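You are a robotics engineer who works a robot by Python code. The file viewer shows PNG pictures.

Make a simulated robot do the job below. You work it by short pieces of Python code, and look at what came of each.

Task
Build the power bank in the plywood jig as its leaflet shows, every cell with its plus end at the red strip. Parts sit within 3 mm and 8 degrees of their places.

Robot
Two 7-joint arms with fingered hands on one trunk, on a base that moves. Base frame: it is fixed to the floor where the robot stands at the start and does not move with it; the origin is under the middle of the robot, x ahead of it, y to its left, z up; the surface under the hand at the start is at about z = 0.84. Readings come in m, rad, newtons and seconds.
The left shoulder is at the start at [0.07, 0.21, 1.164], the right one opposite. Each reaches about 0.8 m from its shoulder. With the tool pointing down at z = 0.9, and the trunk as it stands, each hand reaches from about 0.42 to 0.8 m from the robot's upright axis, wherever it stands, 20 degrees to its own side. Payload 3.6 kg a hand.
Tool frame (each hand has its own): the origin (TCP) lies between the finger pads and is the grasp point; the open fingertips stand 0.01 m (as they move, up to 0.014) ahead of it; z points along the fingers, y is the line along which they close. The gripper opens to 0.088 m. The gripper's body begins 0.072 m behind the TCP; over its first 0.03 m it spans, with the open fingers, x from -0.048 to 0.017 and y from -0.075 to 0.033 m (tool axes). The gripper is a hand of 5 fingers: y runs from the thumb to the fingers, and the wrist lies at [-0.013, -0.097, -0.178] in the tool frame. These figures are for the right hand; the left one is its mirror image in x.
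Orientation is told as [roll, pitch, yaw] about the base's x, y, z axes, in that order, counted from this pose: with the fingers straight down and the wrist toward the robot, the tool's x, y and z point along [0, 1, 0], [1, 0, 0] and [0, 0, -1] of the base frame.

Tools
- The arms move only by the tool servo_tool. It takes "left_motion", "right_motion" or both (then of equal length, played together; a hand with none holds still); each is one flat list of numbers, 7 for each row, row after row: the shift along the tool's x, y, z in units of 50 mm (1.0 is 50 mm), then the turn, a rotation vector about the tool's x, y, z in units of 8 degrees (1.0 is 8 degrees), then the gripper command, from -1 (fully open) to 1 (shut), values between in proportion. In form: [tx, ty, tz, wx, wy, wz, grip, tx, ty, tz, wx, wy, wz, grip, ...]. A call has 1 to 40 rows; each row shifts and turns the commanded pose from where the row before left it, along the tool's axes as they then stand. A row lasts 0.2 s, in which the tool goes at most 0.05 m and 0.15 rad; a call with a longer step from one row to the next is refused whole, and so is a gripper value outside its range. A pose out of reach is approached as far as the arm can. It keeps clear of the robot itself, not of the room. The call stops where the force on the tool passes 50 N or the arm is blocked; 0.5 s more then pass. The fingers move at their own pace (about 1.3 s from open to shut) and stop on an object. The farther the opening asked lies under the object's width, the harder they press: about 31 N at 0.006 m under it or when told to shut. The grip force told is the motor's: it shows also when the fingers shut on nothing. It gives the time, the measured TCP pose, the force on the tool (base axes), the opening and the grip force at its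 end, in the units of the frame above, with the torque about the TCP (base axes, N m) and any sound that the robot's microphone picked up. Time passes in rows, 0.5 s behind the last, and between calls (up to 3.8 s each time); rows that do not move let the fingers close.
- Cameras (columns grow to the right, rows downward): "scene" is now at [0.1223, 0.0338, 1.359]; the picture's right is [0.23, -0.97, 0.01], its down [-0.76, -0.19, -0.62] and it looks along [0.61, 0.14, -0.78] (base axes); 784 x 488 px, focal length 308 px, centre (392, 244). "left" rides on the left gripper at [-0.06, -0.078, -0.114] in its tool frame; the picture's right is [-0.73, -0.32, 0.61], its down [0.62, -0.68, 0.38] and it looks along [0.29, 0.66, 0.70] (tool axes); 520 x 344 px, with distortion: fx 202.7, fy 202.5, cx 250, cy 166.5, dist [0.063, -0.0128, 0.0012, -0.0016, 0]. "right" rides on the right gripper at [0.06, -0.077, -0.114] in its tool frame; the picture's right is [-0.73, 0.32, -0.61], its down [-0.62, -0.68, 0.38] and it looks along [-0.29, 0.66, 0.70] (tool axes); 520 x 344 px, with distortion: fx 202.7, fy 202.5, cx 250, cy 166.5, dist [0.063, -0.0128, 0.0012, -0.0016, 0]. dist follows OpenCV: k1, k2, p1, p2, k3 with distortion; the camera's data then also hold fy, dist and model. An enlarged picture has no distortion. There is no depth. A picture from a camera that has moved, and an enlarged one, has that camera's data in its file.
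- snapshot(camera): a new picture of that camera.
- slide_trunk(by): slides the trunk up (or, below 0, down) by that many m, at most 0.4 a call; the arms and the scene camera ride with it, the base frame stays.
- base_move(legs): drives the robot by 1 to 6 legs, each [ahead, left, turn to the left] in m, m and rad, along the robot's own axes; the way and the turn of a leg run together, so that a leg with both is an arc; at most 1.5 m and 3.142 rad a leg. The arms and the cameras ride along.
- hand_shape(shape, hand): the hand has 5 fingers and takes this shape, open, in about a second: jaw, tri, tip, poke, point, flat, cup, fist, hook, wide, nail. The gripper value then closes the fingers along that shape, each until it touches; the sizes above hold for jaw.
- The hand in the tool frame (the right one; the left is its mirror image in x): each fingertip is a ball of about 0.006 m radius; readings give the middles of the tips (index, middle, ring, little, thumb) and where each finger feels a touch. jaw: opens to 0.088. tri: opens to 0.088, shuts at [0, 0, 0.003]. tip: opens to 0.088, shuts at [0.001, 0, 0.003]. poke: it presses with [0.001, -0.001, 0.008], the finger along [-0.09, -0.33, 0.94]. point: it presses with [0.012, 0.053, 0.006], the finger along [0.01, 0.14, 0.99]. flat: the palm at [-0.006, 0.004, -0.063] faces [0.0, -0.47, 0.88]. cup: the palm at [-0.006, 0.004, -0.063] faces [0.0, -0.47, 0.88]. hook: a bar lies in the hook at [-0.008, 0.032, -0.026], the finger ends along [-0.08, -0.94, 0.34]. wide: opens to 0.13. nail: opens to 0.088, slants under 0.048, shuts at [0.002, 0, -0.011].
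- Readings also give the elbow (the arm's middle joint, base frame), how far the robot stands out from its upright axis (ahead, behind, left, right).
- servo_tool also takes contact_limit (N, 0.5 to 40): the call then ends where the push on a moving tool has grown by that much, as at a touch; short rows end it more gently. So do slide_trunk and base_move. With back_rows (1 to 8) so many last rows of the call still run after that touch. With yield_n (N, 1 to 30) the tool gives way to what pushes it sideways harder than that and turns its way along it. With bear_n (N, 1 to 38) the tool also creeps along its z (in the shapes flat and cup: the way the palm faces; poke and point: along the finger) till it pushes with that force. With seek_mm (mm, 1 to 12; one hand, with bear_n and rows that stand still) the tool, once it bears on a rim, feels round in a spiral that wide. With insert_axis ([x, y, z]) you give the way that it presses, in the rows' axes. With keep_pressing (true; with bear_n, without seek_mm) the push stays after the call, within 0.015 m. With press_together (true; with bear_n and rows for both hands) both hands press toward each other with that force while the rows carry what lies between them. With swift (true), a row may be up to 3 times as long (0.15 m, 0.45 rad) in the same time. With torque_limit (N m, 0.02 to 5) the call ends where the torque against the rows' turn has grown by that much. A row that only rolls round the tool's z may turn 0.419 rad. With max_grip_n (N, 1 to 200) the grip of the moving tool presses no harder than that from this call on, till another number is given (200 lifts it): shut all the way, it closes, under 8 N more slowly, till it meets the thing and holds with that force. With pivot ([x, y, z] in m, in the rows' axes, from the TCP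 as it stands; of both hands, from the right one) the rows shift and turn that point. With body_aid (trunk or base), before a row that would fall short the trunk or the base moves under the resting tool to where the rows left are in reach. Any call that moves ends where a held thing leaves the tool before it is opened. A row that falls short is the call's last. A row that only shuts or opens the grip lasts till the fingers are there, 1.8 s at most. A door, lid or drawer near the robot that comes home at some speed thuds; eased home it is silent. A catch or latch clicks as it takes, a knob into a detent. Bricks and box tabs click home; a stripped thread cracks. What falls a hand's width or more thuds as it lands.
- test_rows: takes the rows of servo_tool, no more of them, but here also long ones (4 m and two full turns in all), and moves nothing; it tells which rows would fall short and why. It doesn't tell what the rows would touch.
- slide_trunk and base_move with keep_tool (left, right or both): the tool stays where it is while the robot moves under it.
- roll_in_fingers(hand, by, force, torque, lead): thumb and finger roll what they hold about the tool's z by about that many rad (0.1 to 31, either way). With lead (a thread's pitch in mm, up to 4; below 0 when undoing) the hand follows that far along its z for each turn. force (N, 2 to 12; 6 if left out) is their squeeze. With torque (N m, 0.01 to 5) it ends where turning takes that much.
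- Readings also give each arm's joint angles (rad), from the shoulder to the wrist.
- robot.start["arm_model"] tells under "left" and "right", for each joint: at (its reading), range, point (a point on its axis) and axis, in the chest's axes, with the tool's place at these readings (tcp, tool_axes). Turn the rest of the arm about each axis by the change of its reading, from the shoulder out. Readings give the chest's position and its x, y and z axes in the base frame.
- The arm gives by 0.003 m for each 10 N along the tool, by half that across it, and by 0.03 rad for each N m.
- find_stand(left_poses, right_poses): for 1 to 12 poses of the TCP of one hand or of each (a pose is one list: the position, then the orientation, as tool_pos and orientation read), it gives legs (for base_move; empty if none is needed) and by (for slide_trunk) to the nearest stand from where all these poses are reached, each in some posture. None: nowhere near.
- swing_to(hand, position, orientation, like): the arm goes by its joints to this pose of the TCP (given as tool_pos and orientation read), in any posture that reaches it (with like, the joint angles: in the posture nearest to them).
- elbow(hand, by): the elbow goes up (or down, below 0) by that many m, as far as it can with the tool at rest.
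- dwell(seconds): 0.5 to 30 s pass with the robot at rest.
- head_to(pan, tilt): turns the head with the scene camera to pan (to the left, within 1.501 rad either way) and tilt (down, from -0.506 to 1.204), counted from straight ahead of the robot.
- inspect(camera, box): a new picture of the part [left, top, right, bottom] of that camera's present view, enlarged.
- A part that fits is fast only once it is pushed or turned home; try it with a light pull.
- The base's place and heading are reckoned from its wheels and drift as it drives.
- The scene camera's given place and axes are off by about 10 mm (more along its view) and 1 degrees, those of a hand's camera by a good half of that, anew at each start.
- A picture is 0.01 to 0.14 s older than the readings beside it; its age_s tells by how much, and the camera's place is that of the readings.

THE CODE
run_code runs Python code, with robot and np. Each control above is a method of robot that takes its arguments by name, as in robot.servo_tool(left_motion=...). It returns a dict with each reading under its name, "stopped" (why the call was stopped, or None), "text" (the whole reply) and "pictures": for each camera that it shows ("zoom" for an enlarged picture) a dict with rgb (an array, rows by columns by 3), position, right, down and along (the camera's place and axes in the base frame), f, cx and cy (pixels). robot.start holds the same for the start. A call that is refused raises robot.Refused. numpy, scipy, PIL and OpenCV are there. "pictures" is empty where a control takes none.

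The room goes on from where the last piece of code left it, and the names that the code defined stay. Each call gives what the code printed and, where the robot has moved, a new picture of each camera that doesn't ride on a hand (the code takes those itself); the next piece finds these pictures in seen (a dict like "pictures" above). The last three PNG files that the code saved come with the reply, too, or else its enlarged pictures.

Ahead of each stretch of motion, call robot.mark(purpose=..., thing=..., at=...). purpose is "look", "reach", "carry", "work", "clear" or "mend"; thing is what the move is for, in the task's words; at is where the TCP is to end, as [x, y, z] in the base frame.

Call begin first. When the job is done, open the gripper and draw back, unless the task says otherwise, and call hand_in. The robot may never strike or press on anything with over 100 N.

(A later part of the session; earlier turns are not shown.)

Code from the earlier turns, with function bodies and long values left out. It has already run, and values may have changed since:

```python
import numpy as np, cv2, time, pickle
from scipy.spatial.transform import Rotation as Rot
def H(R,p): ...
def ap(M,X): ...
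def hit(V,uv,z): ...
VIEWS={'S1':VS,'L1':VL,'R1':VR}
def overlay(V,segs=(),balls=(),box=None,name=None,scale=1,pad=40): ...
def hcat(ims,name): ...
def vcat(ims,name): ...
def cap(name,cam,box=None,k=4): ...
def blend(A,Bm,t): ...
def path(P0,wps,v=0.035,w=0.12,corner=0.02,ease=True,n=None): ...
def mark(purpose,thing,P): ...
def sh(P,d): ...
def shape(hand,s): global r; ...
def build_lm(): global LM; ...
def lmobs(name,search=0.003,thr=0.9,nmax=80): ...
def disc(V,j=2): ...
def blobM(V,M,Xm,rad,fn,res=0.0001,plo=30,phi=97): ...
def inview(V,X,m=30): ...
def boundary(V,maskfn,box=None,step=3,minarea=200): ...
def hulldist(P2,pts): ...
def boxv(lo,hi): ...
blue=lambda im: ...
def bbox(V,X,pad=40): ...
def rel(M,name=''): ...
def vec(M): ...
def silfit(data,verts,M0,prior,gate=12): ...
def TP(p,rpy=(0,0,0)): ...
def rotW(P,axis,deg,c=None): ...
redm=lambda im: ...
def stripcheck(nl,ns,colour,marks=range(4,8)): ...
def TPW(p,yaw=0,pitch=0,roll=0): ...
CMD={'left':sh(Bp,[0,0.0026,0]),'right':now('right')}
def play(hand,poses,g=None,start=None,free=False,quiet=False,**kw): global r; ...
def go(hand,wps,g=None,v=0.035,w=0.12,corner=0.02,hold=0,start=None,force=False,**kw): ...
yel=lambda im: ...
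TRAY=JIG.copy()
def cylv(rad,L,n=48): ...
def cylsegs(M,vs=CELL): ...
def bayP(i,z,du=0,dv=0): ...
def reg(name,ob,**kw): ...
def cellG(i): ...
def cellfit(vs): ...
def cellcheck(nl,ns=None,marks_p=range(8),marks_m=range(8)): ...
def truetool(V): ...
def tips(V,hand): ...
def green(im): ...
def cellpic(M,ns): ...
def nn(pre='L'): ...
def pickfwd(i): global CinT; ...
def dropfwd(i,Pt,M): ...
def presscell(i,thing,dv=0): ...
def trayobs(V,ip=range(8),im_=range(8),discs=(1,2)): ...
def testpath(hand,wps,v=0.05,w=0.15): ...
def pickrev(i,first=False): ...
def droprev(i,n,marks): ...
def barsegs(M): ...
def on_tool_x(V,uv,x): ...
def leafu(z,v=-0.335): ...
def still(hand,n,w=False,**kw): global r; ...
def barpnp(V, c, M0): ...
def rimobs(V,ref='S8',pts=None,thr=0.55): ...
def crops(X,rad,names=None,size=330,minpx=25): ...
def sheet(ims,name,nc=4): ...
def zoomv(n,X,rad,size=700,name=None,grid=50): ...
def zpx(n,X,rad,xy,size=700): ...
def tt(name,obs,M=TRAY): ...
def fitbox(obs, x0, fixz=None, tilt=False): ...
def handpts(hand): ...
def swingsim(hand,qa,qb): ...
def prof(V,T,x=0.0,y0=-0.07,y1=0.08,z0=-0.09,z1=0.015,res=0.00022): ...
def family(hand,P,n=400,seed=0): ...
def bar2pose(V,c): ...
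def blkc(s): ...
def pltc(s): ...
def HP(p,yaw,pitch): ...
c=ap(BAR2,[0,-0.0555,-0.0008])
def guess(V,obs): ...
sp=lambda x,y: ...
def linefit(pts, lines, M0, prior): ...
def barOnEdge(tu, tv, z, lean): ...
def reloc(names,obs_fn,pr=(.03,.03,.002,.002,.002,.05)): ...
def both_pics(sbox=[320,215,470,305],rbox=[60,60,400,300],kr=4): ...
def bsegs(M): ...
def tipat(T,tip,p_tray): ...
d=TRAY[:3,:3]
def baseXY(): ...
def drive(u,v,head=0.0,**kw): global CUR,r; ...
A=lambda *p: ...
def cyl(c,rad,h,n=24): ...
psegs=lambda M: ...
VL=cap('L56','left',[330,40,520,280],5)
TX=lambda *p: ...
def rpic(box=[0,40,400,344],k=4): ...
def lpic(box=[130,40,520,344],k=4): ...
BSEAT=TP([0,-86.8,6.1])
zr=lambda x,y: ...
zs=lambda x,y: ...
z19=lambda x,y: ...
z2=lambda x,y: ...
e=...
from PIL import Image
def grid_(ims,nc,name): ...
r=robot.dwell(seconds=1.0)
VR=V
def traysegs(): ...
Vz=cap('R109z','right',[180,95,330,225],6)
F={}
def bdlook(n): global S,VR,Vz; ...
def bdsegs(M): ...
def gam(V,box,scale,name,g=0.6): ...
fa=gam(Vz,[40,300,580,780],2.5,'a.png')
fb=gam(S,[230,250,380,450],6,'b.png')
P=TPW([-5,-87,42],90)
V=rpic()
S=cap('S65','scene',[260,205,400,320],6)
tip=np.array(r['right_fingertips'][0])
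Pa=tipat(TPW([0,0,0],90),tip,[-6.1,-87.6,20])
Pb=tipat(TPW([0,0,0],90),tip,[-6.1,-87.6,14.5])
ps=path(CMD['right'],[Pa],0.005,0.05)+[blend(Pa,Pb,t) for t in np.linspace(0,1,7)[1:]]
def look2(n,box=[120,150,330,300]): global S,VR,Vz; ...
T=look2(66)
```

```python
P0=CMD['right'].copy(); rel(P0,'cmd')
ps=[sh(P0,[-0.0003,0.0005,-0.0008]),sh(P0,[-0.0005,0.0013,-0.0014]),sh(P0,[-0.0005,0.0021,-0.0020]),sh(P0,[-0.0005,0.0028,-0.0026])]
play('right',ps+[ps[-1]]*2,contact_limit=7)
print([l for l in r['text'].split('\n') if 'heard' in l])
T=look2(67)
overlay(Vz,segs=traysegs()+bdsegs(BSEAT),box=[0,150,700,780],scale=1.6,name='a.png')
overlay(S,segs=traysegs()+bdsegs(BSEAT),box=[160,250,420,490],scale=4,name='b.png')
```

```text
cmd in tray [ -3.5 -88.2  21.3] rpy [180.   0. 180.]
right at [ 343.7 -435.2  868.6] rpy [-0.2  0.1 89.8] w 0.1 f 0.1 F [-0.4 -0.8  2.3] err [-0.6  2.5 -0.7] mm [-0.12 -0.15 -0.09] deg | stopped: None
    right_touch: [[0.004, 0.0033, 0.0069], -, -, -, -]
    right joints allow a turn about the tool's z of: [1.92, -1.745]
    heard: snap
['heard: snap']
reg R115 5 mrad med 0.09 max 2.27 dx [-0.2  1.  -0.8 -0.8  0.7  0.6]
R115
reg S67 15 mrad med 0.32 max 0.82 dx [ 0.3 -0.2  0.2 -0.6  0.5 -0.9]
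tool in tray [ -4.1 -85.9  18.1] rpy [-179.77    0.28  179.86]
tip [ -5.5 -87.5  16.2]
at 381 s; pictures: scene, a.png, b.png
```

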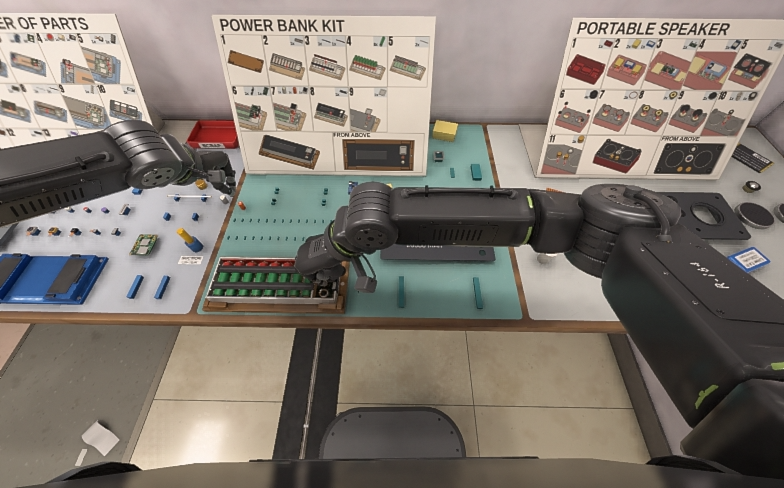

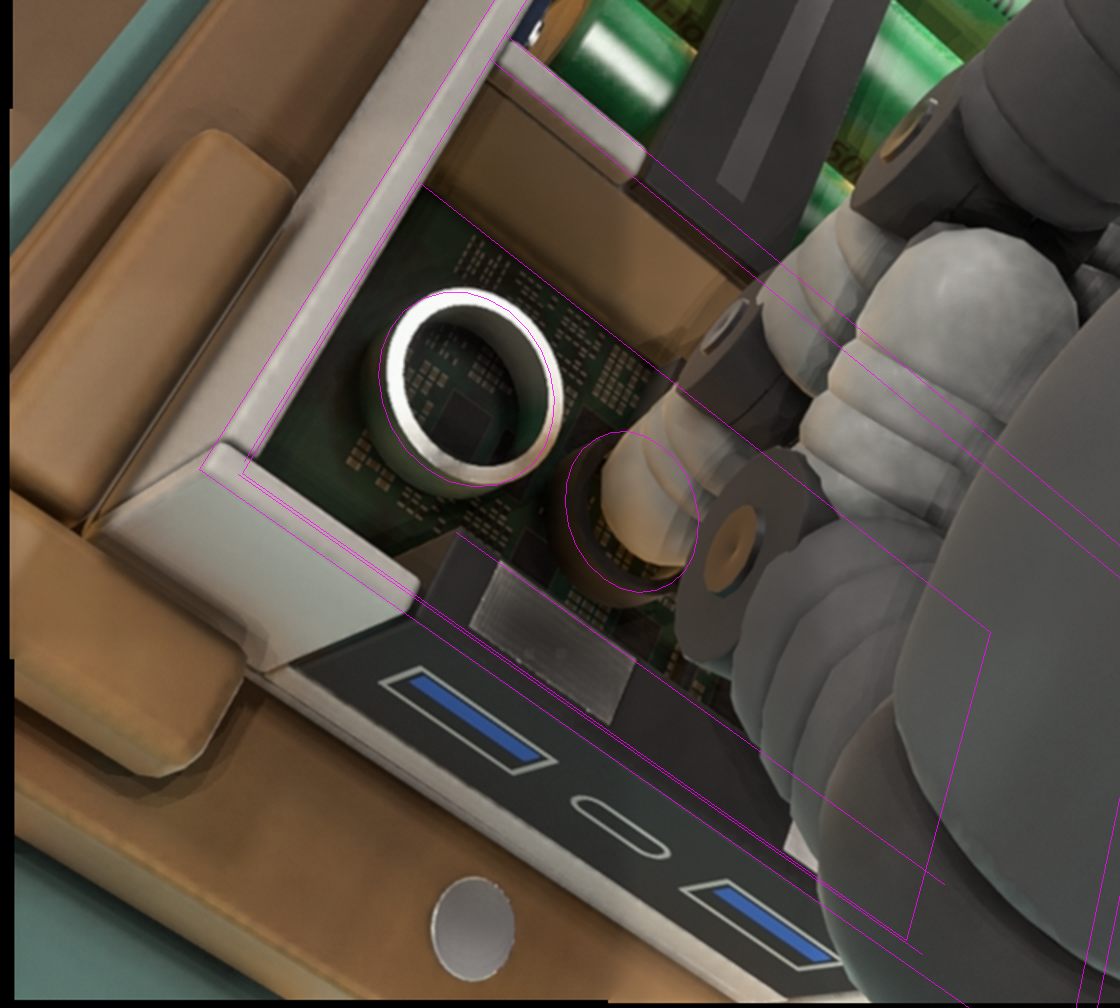

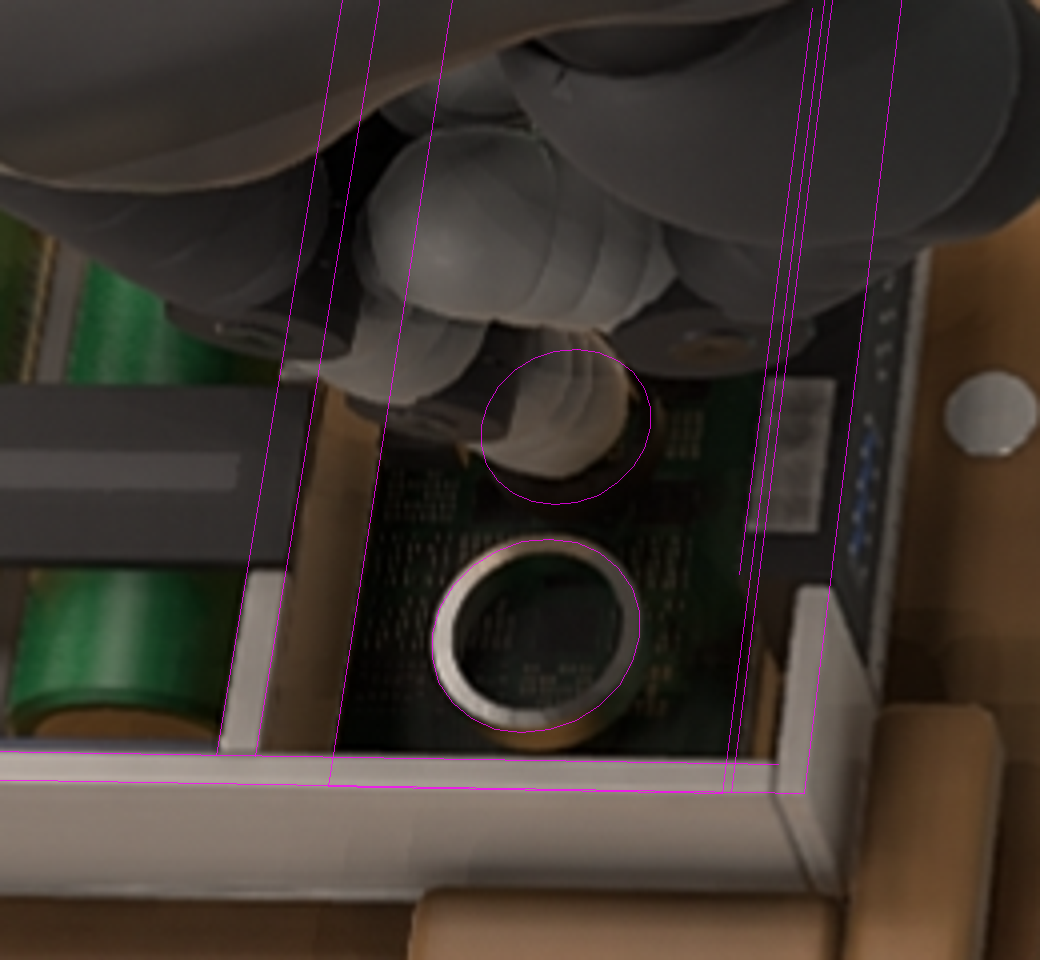

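```python
F['silver']=tt('silver',[(Vz,np.array([(474+.5)/1.6-.5,150+(386+.5)/1.6-.5])),(S,np.array([160+(540+.5)/4-.5,250+(631+.5)/4-.5]))])
cs=crops([0.535,-0.635,0.85],0.025,size=330,minpx=30); print(len(cs)); grid_(cs[-15:],5,'a.png')
L=cap('S68','scene',[265,85,315,135],6); I=Image.fromarray(L['img']).resize((900,900),Image.BICUBIC)
L2=cap('S69','scene',[335,128,425,178],6); I2=Image.fromarray(L2['img']).resize((1080,600),Image.BICUBIC)
hcat([I,I2],'b.png')
```

```text
silver [-23.  -87.4  11.2] res [0.2 0.1]
35
at 381 s; pictures: a.png, b.png
```

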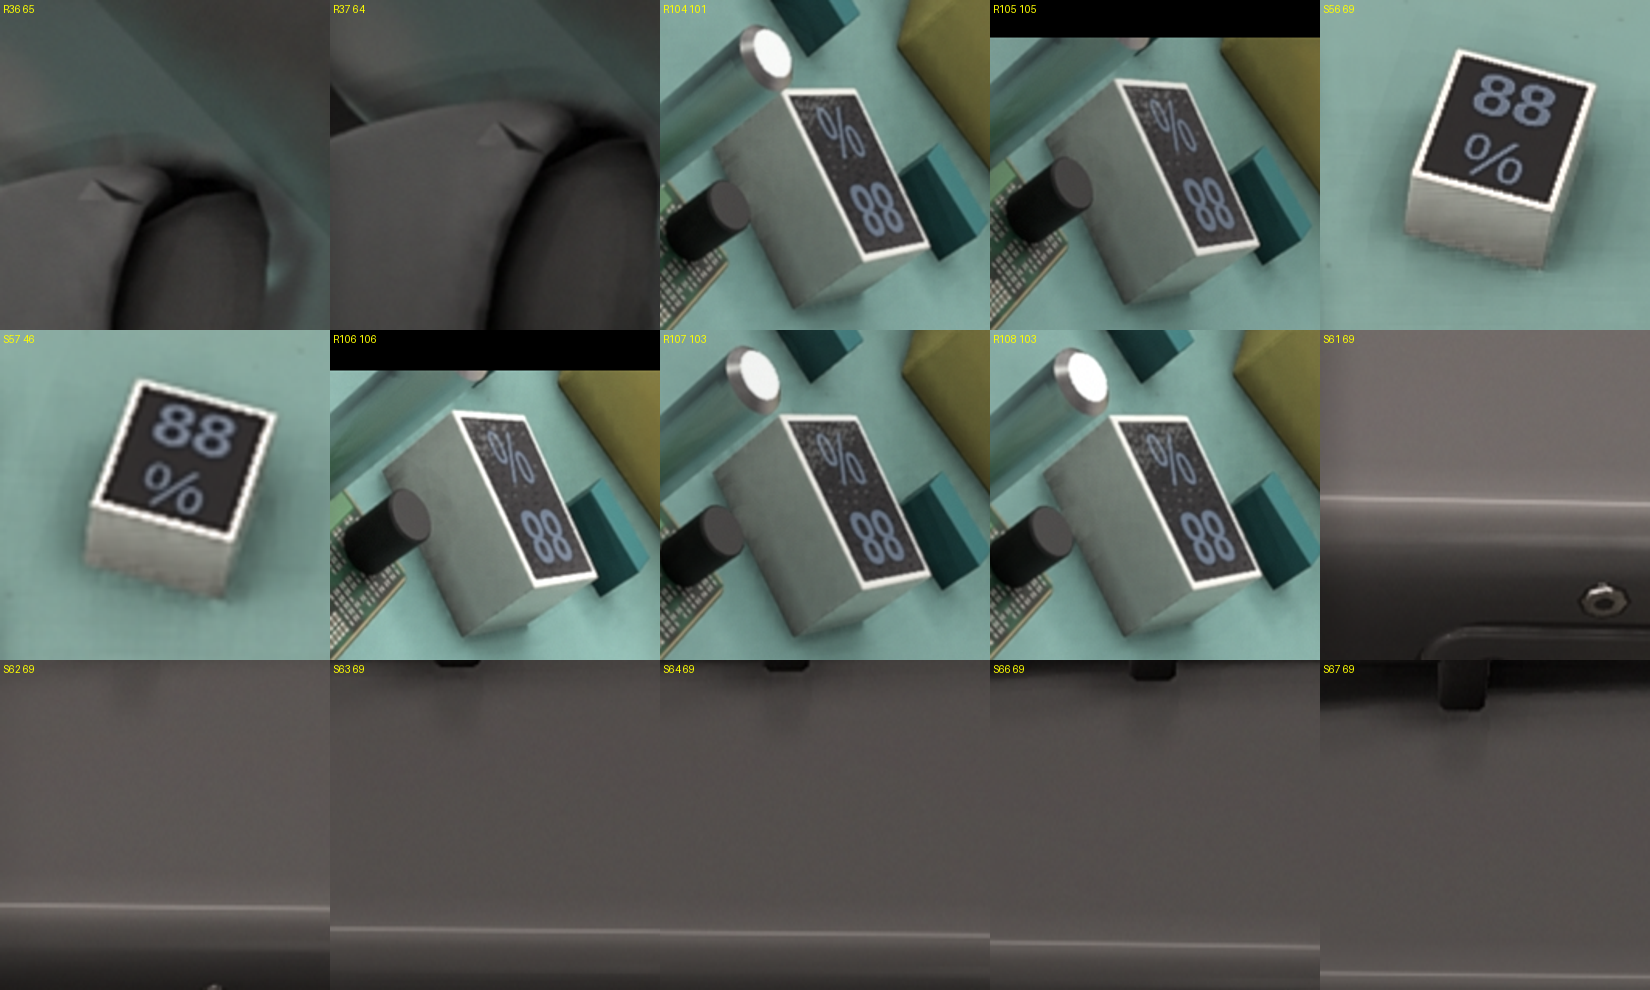

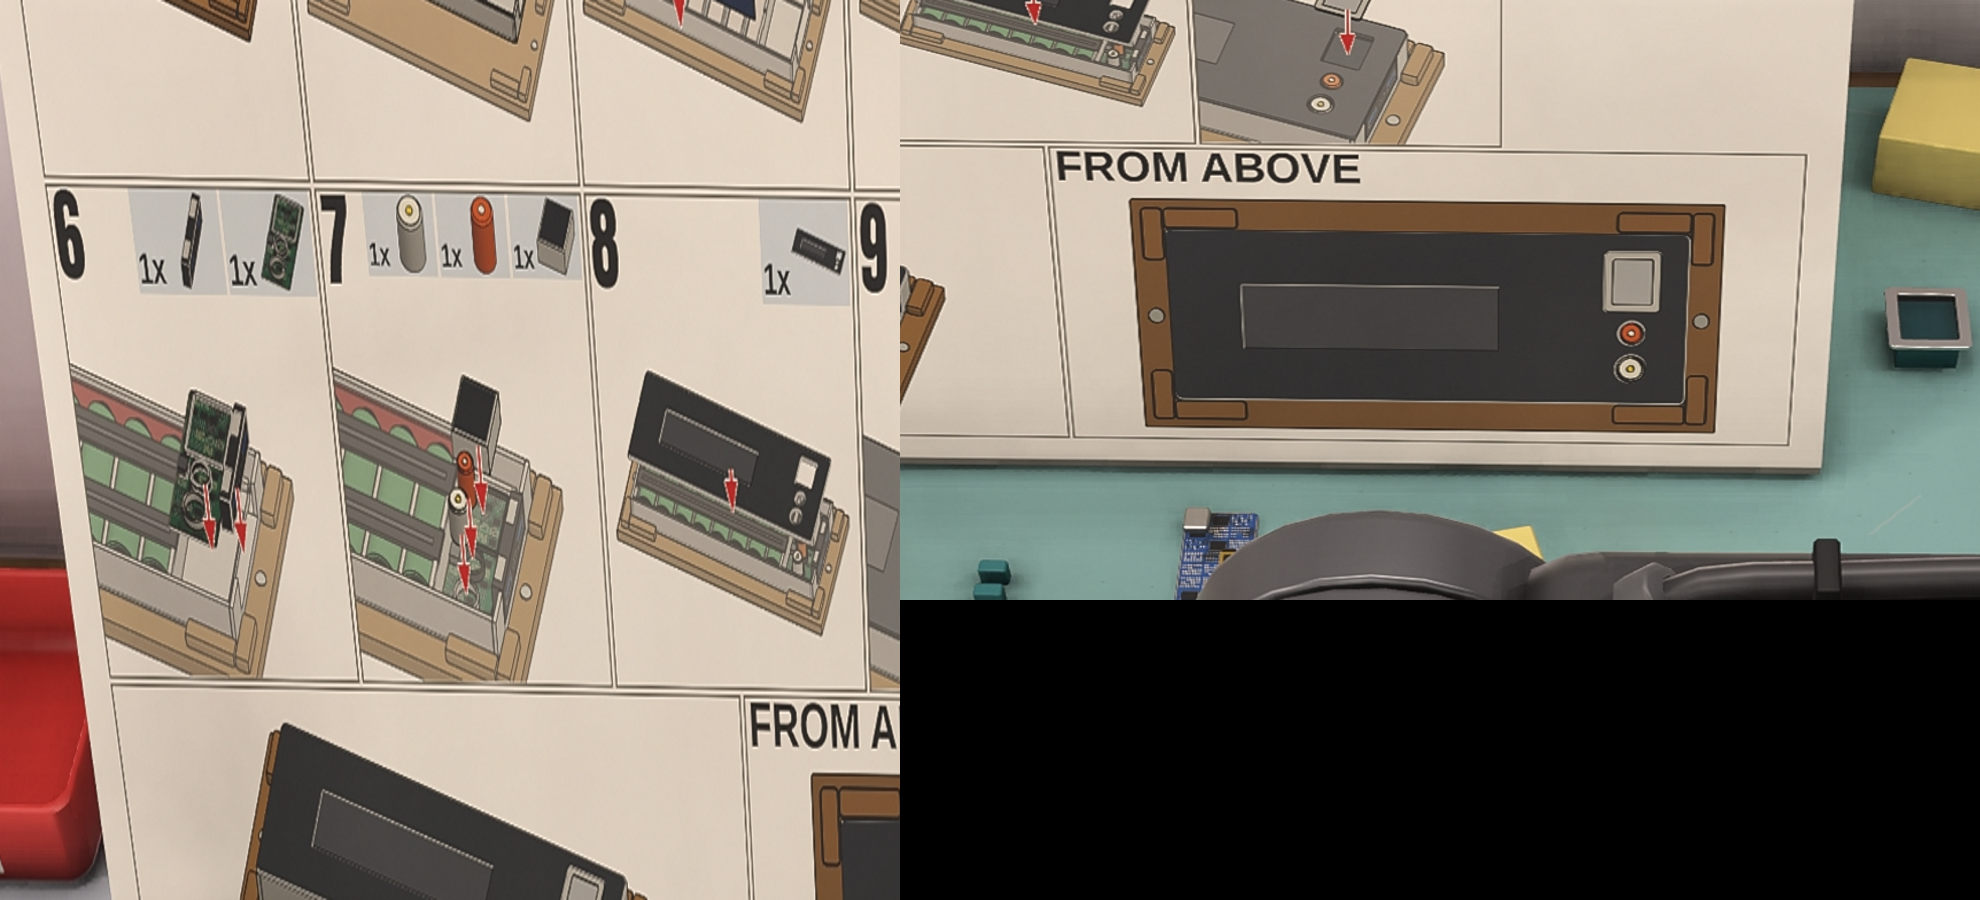

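```python
Xd=[0.535,-0.635,0.85]
ims=[zoomv(n,Xd,0.022,size=700,grid=0) for n in ('S56','R104','R108')]
hcat(ims,'a.png')
for n in ('S56','R104','R108'): print(n,VIEWS[n].get('dx'))
```

```text
S56 [ 0.0001 -0.0001  0.0005 -0.0007  0.0006 -0.0002]
R104 [-0.001  -0.0003  0.0003 -0.0005  0.0014  0.0006]
R108 [-0.0011  0.0009 -0.0005 -0.0001  0.0022 -0.    ]
at 381 s; pictures: none, as the robot has not moved
```

View a.png

```text
The path a.png is not an absolute path, it should start with `/`. Maybe you meant /a.png?
```

```python
hcat(ims[:2],'d1.png'); ims[2].save('d2.png')
import os; print(os.getcwd())
```

```text
/workdir/runs/start0
at 381 s; pictures: d1.png, d2.png
```

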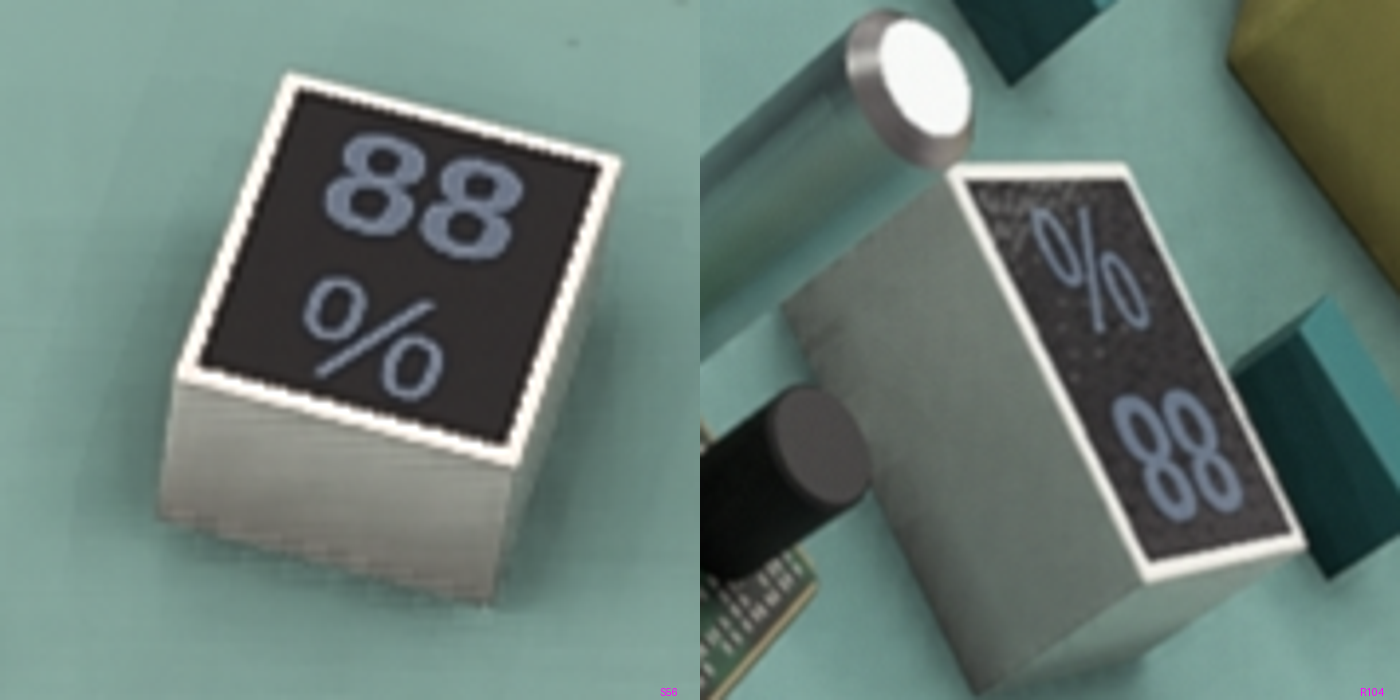

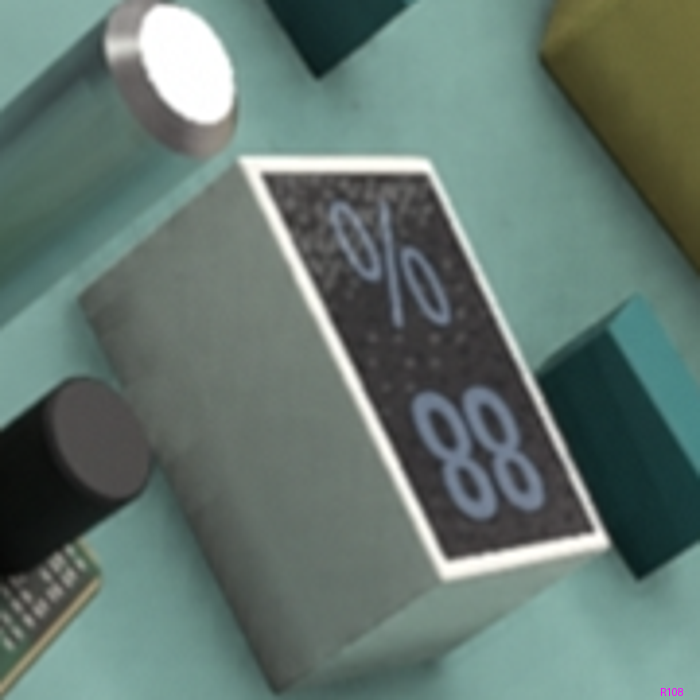

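```python
I4=np.eye(4)
def ob(n,x,y,X=Xd,rad=0.022,size=700): return (VIEWS[n],zpx(n,X,rad,(x,y),size))
D={}
for nm,a,b,c in [('FR',(519,466),(246,165),(239,158)),('FL',(177,375),(427,163),(430,159)),('BL',(288,72),(605,547),(609,545)),('BR',(622,160),(446,582),(445,581)),('FRb',(494,602),(78,306),(78,296))]:
    D[nm]=tt(nm,[ob('S56',*a),ob('R104',*b),ob('R108',*c)],M=I4)
print(np.linalg.norm(D['FR']-D['FL']),np.linalg.norm(D['BR']-D['BL']),np.linalg.norm(D['FR']-D['BR']),np.linalg.norm(D['FL']-D['BL']))
c=np.mean([D[k] for k in ('FR','FL','BL','BR')],0); d=D['BL']+D['BR']-D['FL']-D['FR']; e=D['BL']+D['FL']-D['BR']-D['FR']
print(c,np.degrees(np.arctan2(d[1],d[0])),np.degrees(np.arctan2(-e[0],e[1])))
VL=lpic()
S=cap('S70','scene',[150,150,330,270],6); reg('S70',lmobs('S70')+trayobs(S,(),(),(1,2)))
Image.fromarray(VL['img']).save('a.png'); Image.fromarray(S['img']).save('b.png')
```

```text
Traceback (most recent call last):
  File "code227", line 5, in <module>
    D[nm]=tt(nm,[ob('S56',*a),ob('R104',*b),ob('R108',*c)],M=I4)
          ~~^^^^^^^^^^^^^^^^^^^^^^^^^^^^^^^^^^^^^^^^^^^^^^^^^^^^
  File "code111", line 7, in tt
    o=tri(obs); Xo=o[0] if isinstance(o,tuple) else o
ValueError: setting an array element with a sequence. The requested array has an inhomogeneous shape after 1 dimensions. The detected shape was (2,) + inhomogeneous part.
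at 381 s; pictures: none, as the robot has not moved
```

```python
print(zpx('S56',Xd,0.022,(519,466),700))
def ob(n,x,y,X=Xd,rad=0.022,size=700):
    z=zpx(n,X,rad,(x,y),size)
    return z if isinstance(z,tuple) and isinstance(z[0],dict) else (VIEWS[n],z)
D={}
for nm,a,b,c in [('FR',(519,466),(246,165),(239,158)),('FL',(177,375),(427,163),(430,159)),('BL',(288,72),(605,547),(609,545)),('BR',(622,160),(446,582),(445,581)),('FRb',(494,602),(78,306),(78,296))]:
    D[nm]=tt(nm,[ob('S56',*a),ob('R104',*b),ob('R108',*c)],M=I4)
print(np.linalg.norm(D['FR']-D['FL']),np.linalg.norm(D['BR']-D['BL']),np.linalg.norm(D['FR']-D['BR']),np.linalg.norm(D['FL']-D['BL']))
c=np.mean([D[k] for k in ('FR','FL','BL','BR')],0); d=D['BL']+D['BR']-D['FL']-D['FR']; e=D['BL']+D['FL']-D['BR']-D['FR']
print(c,np.degrees(np.arctan2(d[1],d[0])),np.degrees(np.arctan2(-e[0],e[1])))
VL=lpic()
S=cap('S70','scene',[150,150,330,270],6); reg('S70',lmobs('S70')+trayobs(S,(),(),(1,2)))
Image.fromarray(VL['img']).save('a.png'); Image.fromarray(S['img']).save('b.png')
```

```text
({'cam': 'scene', 'img': array([[[  0,   0,   0],
        [  0,   0,   0],
        [  0,   0,   0],
        ...,
        [  0,   0,   0],
        [  0,   0,   0],
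        [  0,   0,   0]],

       [[  0,   0,   0],
        [  0,   0,   0],
        [170, 158, 145],
        ...,
        [ 97,  86,  82],
        [ 96,  86,  81],
        [  0,   0,   0]],

       [[  0,   0,   0],
        [  0,   0,   0],
        [170, 159, 145],
        ...,
        [ 94,  84,  81],
        [ 93,  83,  80],
        [  0,   0,   0]],

       ...,

       [[  0,   0,   0],
        [  0,   0,   0],
        [121, 150, 141],
        ...,
        [183, 175, 166],
        [183, 175, 166],
        [  0,   0,   0]],

       [[  0,   0,   0],
        [  0,   0,   0],
        [120, 150, 140],
        ...,
        [182, 174, 165],
        [182, 174, 165],
        [  0,   0,   0]],

       [[  0,   0,   0],
        [  0,   0,   0],
        [121, 150, 141],
        ...,
        [183, 175, 167],
        [182, 174, 166],
        [  0,   0,   0]]], shape=(660, 1140, 3), dtype=uint8), 'K': array([[1846.8,    0. ,  372. ],
       [   0. , 1846.8,  744. ],
       [   0. ,    0. ,    1. ]]), 'C': array([[ 0.3472, -0.7912,  0.5034,  0.2721],
       [-0.9378, -0.2932,  0.1859, -0.5039],
       [ 0.0005, -0.5366, -0.8438,  1.3825],
       [ 0.    ,  0.    ,  0.    ,  1.    ]]), 'text': 'taken', 'raw': array([[[218, 201, 198],
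        [218, 202, 199],
        [219, 203, 199],
        ...,
        [166, 151, 151],
        [166, 150, 151],
        [166, 151, 150]],

       [[217, 199, 197],
        [217, 200, 198],
        [218, 202, 198],
        ...,
        [167, 151, 151],
        [166, 151, 151],
        [165, 150, 149]],

       [[217, 199, 197],
        [218, 200, 198],
        [219, 202, 199],
        ...,
        [166, 151, 150],
        [165, 151, 149],
        [166, 152, 150]],

       ...,

       [[134, 124, 110],
        [130, 121, 106],
        [133, 124, 108],
        ...,
        [ 34,  32,  32],
        [ 33,  31,  31],
        [ 32,  30,  31]],

       [[133, 124, 110],
        [131, 122, 108],
        [134, 125, 110],
        ...,
        [ 32,  31,  30],
        [ 32,  30,  29],
        [ 32,  31,  30]],

       [[134, 126, 111],
        [134, 125, 110],
        [134, 125, 110],
        ...,
        [ 32,  32,  30],
        [ 32,  32,  29],
        [ 33,  33,  29]]], shape=(488, 784, 3), dtype=uint8), 'taken': '', 'stand': 5, 'rd': {'stopped': None, 'time_s': 357.0, 'left_tool_pos': [0.5651, -0.0567, 0.9029], 'left_orientation': [0.0, 0.0, 0.329], 'left_ft_force': [0.2, 0.8, 0.2], 'left_wrist_torque': [0.01, -0.02, -0.02], 'left_width': 0.0013, 'left_finger_force': 4.7, 'left_shape': 'tip', 'left_fingertips': [[-0.0013, 0.0035, 0.0033], [0.0066, -0.0029, -0.0477], [0.0203, -0.0033, -0.0541], [0.031, -0.0064, -0.058], [0.0007, -0.0049, 0.0026]], 'left_joint angles': [1.525, 1.126, -1.881, 1.756, 0.941, -0.754, 0.934], 'left_elbow': [0.1945, -0.0271, 1.1804], 'right_tool_pos': [0.8033, -0.5186, 0.8496], 'right_orientation': [-0.197, -0.008, 1.926], 'right_ft_force': [0.1, -0.1, -0.7], 'right_wrist_torque': [-0.02, 0.01, -0.03], 'right_width': 0.0409, 'right_finger_force': 0.0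, 'right_shape': 'nail', 'right_fingertips': [[0.0008, 0.026, -0.011], [-0.008, -0.0027, -0.0395], [-0.0215, -0.0061, -0.0463], [-0.0309, -0.007, -0.051], [0.001, -0.0256, -0.0113]], 'right_joint angles': [1.112, 0.565, -1.218, 0.892, 1.864, -1.103, -1.564], 'right_elbow': [0.5702, -0.7685, 1.0862], "right joints allow a turn about the tool's z of": [0.698, -0.349], 'trunk travel left (down, up)': [-0.734, 0.206], 'robot x, y, heading': [0.1481, -0.5532, 0.358], 'stands out': [0.666, 0.267, 0.546, 0.42], 'chest position': [0.1522, -0.5484, 1.1978], 'chest axes': [[0.938, 0.3466, -0.0033], [-0.3466, 0.938, -0.0005], [0.0029, 0.0016, 1.0]], 'head pan, tilt': [0.0, 1.002]}, 'dx': array([ 0.0001, -0.0001,  0.0005, -0.0007,  0.0006, -0.0002])}, array([617.0414, 532.8043]))
FR [ 522.5 -643.8  855.3] res [0.6 0.8 0.4]
FL [ 529.3 -623.   855.4] res [0.6 0.4 0.7]
BL [ 553.7 -631.   855.3] res [0.3 0.6 0.7]
BR [ 547.  -651.6  855.3] res [0.7 0.6 0.9]
FRb [ 522.8 -643.9  841.1] res [0.2 1.  1.1]
0.021806876062517102 0.021629608067415467 0.025720568888240737 0.025655897803036478
[ 0.5381 -0.6374  0.8553] -17.937369547440497 -17.934245483926553
reg L116 18 mrad med 0.35 max 7.47 dx [-0.1 -0.5 -0.5 -0.6  1.1  0.7]
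L116
reg S70 27 mrad med 0.22 max 2.23 dx [ 0.2 -0.   0.7 -0.5  0.3 -0.5]
at 381 s; pictures: a.png, b.png
```

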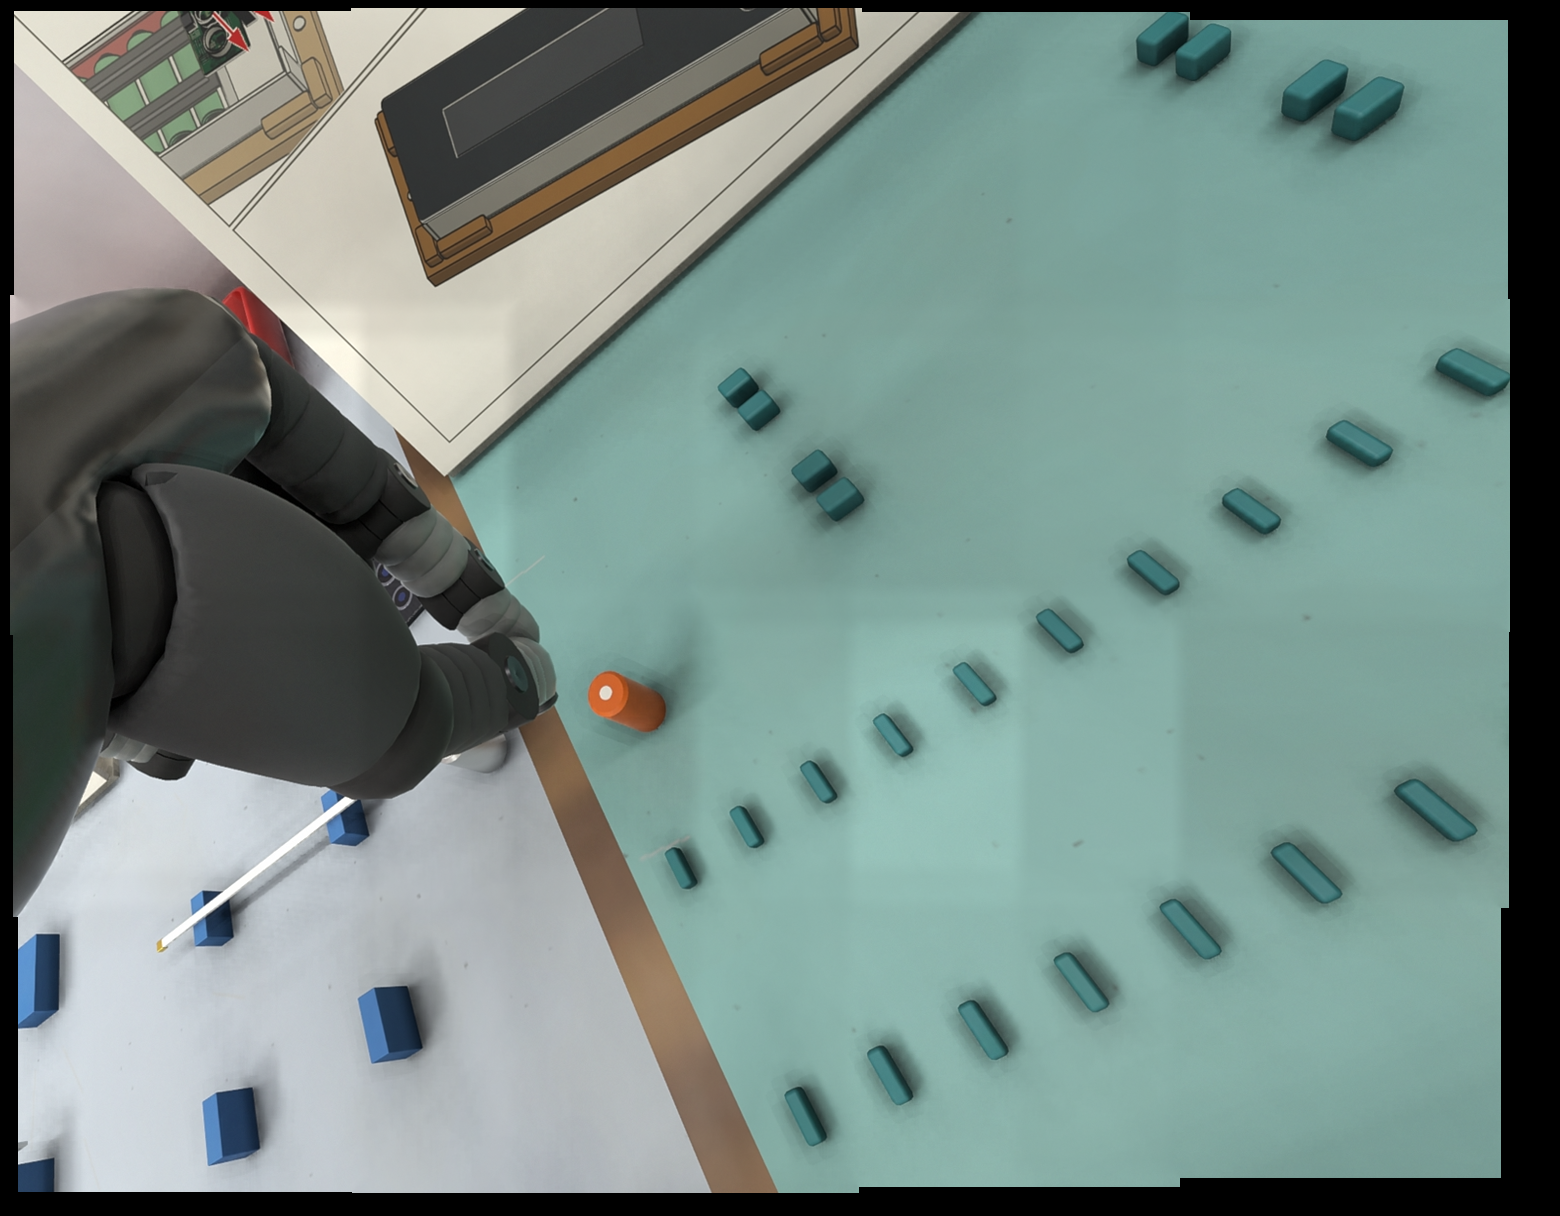

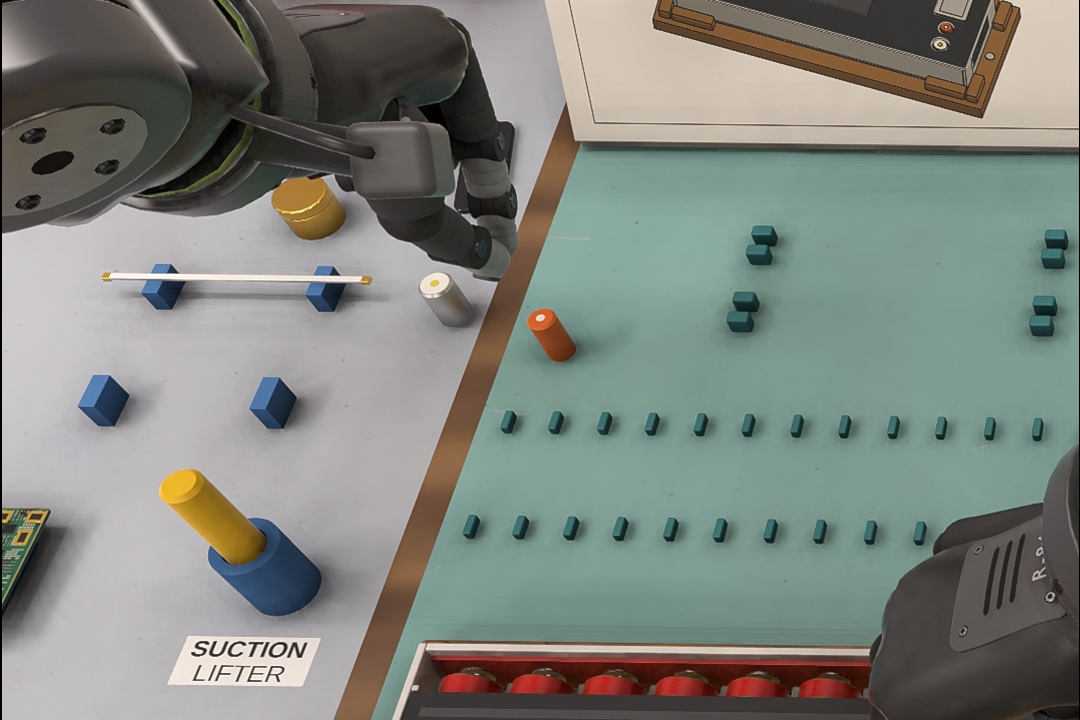

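```python
DISP=H(Rot.from_euler('z',-17.94,degrees=True).as_matrix(),c)
OR=tt('orange dot',[(VL,np.array([605.5,692.5])),(S,np.array([540.3,318.]))],M=I4)
print(hit(S,np.array([436.,284.]),0.859))
seen_=set()
for n,V in VIEWS.items():
    for h in ('left','right'):
        rd_=V.get('rd',{})
        if rd_.get(h+'_shape') in ('tri','jaw','wide'):
            key=(h,rd_[h+'_shape'],round(rd_[h+'_width'],3))
            if key in seen_: continue
            seen_.add(key); print(n,key,rd_[h+'_finger_force'],np.round(np.array(rd_[h+'_fingertips'])*1000,1).tolist(), rd_.get(h+'_touch'))
cs=crops([0.5439,-0.1918,0.852],0.018,size=300,minpx=25); print(len(cs)); grid_(cs[-18:],6,'a.png')
```

```text
orange dot [ 527.8 -234.5  859.5] res [0. 0.]
[ 0.5433 -0.1924  0.859 ]
S1 ('left', 'jaw', 0.088) 0.0 [[-5.3, 49.6, 1.5], [8.7, 49.6, 3.5], [23.1, 49.9, 0.6], [35.6, 47.8, -16.1], [0.1, -50.0, 1.3]] None
S1 ('right', 'jaw', 0.088) 0.1 [[4.6, 49.8, 1.9], [-9.1, 49.3, 3.0], [-23.0, 50.1, -0.1], [-36.5, 47.8, -16.4], [0.0, -50.0, 0.3]] None
R3 ('right', 'wide', 0.095) 0.0 [[5.5, 50.2, 1.8], [-9.2, 53.4, 1.8], [-23.8, 54.0, -1.2], [-35.8, 51.1, -17.5], [0.0, -51.9, -1.0]] None
R4 ('right', 'wide', 0.08) 12.2 [[4.9, 48.2, 2.8], [-8.1, 45.6, 3.2], [-22.9, 44.3, 0.7], [-36.0, 46.0, -15.1], [1.0, -44.2, 4.2]] [[0.0056, 0.042, -0.0064], [-0.0087, 0.0416, 0.0038], [-0.0229, 0.0413, 0.0013], [-0.0363, 0.04, -0.014], [0.0008, -0.0388, -0.0069]]
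R5 ('right', 'wide', 0.079) 22.4 [[4.9, 46.6, 3.2], [-8.4, 46.7, 3.5], [-23.5, 44.3, -0.2], [-36.1, 49.5, -17.5], [0.7, -41.8, 2.7]] [[0.0048, 0.0434, -0.003], [-0.0091, 0.0418, 0.0039], [-0.0234, 0.042, 0.0002], None, [0.001, -0.0382, -0.0068]]
S4 ('right', 'wide', 0.101) 0.2 [[4.8, 56.8, -0.9], [-9.9, 56.1, 0.4], [-23.1, 56.2, -3.2], [-35.7, 54.2, -20.6], [-0.2, -55.7, -2.2]] None
L3 ('left', 'tri', 0.086) 0.1 [[-7.4, 49.3, 1.9], [6.8, 50.2, 3.0], [21.3, -6.1, -46.3], [31.7, -7.0, -52.0], [0.1, -50.0, 1.3]] None
L4 ('left', 'tri', 0.015) 0.0 [[-8.0, 13.7, 2.9], [7.6, 13.4, 2.5], [21.3, -6.1, -46.3], [29.5, -6.3, -52.1], [0.6, -14.0, 2.0]] None
L5 ('left', 'tri', 0.001) 10.1 [[-7.1, 6.7, 3.2], [7.3, 6.4, 3.2], [21.0, -5.7, -51.3], [29.8, -5.6, -56.1], [-0.4, -4.7, 1.5]] [[-0.0072, 0.0021, 0.0029], [0.008, 0.0028, 0.0033], None, None, [-0.0004, -0.001, 0.0027]]
L9 ('left', 'tri', 0.0) 10.1 [[-7.1, 6.7, 3.2], [6.7, 5.8, 3.1], [22.4, -5.1, -54.7], [31.0, -5.0, -58.5], [-0.3, -6.0, 2.0]] [[-0.0069, 0.0017, 0.003], [0.007, 0.0016, 0.0037], None, None, [0.0002, -0.0016, 0.0018]]
L10 ('left', 'tri', 0.008) 0.0 [[-6.8, 10.1, 3.4], [6.9, 10.1, 4.5], [21.3, -6.2, -46.9], [31.6, -7.2, -54.4], [0.7, -11.1, 3.2]] None
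L15 ('left', 'tri', 0.025) 0.1 [[-6.5, 18.4, 3.4], [8.0, 17.4, 3.3], [20.9, -5.9, -46.3], [31.6, -7.5, -51.4], [0.3, -17.8, 2.2]] None
R36 ('right', 'tri', 0.02) 0.0 [[6.7, 15.1, 2.7], [-7.4, 16.1, 2.5], [-20.9, -5.9, -46.0], [-31.4, -6.7, -52.1], [-0.5, -17.1, 3.4]] None
R37 ('right', 'tri', 0.004) 8.8 [[7.8, 7.3, 2.7], [-7.2, 7.9, 3.4], [-21.1, -4.2, -54.7], [-31.4, -4.6, -58.3], [0.0, -8.3, 1.6]] [[0.007, 0.0029, 0.003], [-0.0067, 0.0043, 0.002], None, None, [-0.0007, -0.0034, 0.0017]]
R38 ('right', 'tri', 0.001) 8.9 [[8.2, 6.7, 3.6], [-7.2, 7.9, 3.4], [-21.3, -3.2, -54.6], [-31.4, -4.6, -58.3], [-0.1, -8.0, 3.3]] [[0.0075, 0.0032, 0.0028], [-0.0067, 0.0044, 0.0031], None, None, [0.0012, -0.004, 0.0032]]
67
at 381 s; pictures: a.png
```

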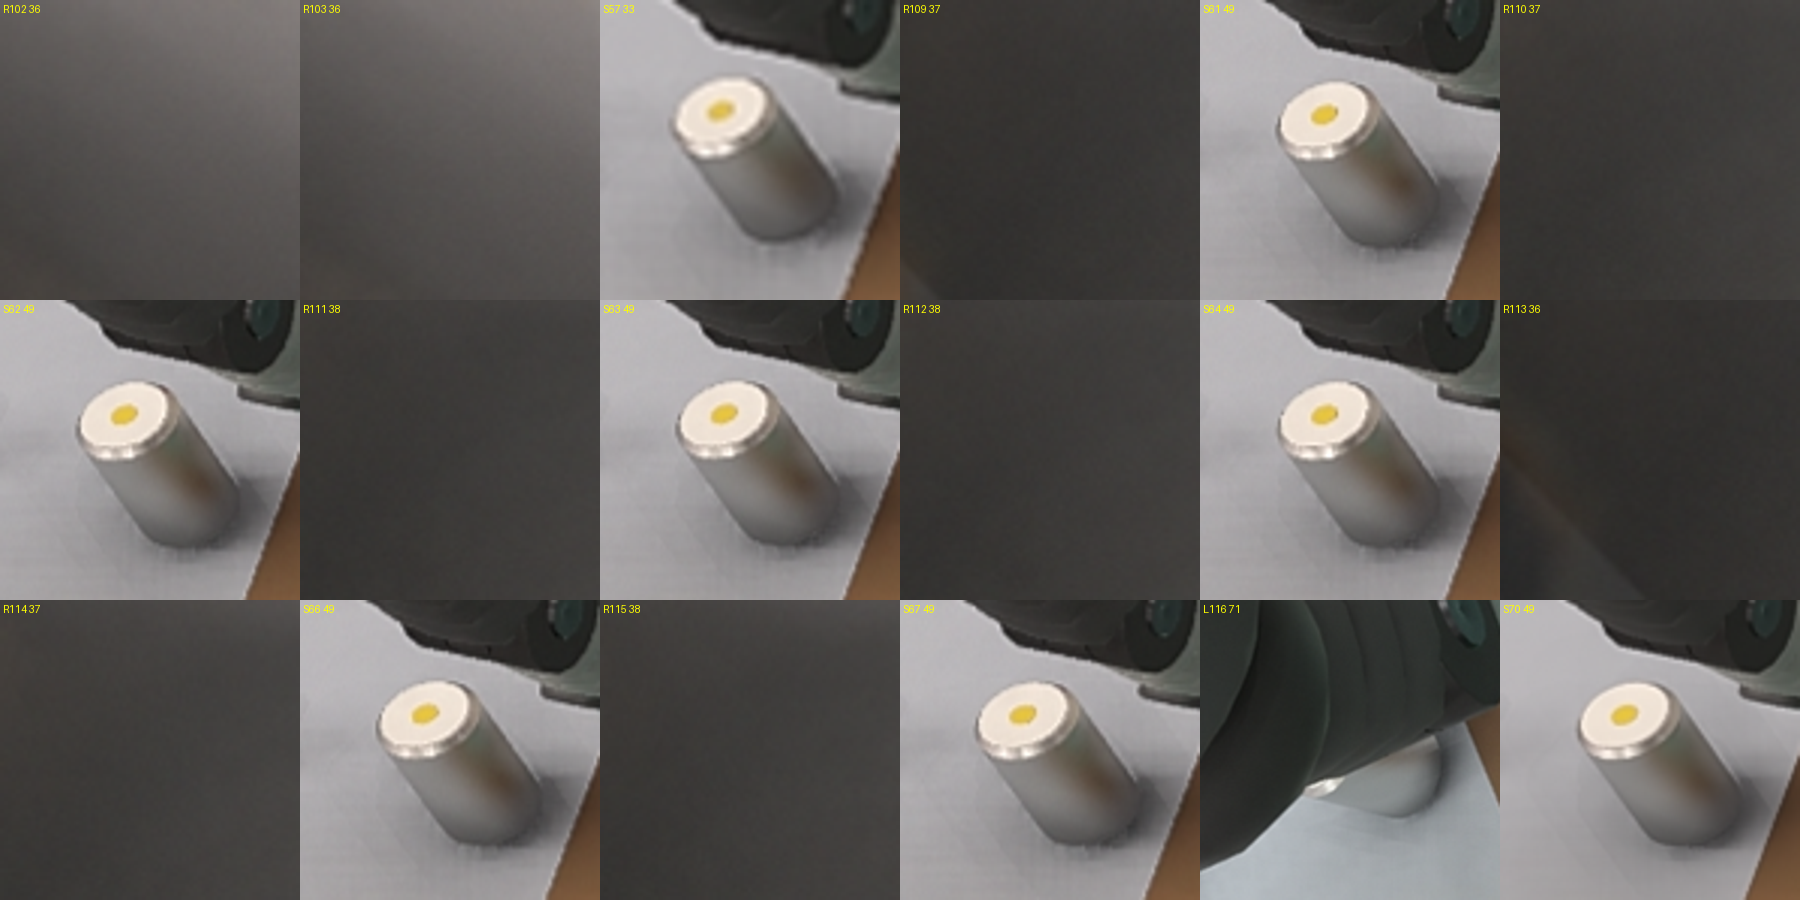

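```python
TL=truetool(VL)
for nm,a,b in [('thumbIP',(516,674),(481,244)),('idxDIP',(479,554),(511,203)),('idxPIP',(410,477),(503,138))]:
    tt(nm,[(VL,np.array(a,float)),(S,np.array(b,float))],M=TL)
WH=np.array([0.5435,-0.1922,0.859])
a=overlay(VL,segs=cyl(OR,0.0048,0.0185)+cyl(WH,0.006,0.018),box=[420,640,700,800],scale=4)
b=overlay(S,segs=cyl(OR,0.0048,0.0185)+cyl(WH,0.006,0.018),box=[400,250,600,380],scale=5.6)
vcat([a,b],'a.png')
ims=[]
for n in ('L4','L10','R36','R37'):
    V=VIEWS[n]; h='left' if n[0]=='L' else 'right'
    ims.append(zoomv(n,ap(truetool(V),[0,0,-0.01]),0.035,size=500,grid=0))
hcat(ims,'b.png')
```

```text
thumbIP [-11.4 -16.  -18.3] res [3.3 1.5]
idxDIP [-8.9 12.7 -8.2] res [6.2 3.3]
idxPIP [-10.1  24.2 -24.3] res [3.1 1.7]
at 381 s; pictures: a.png, b.png
```

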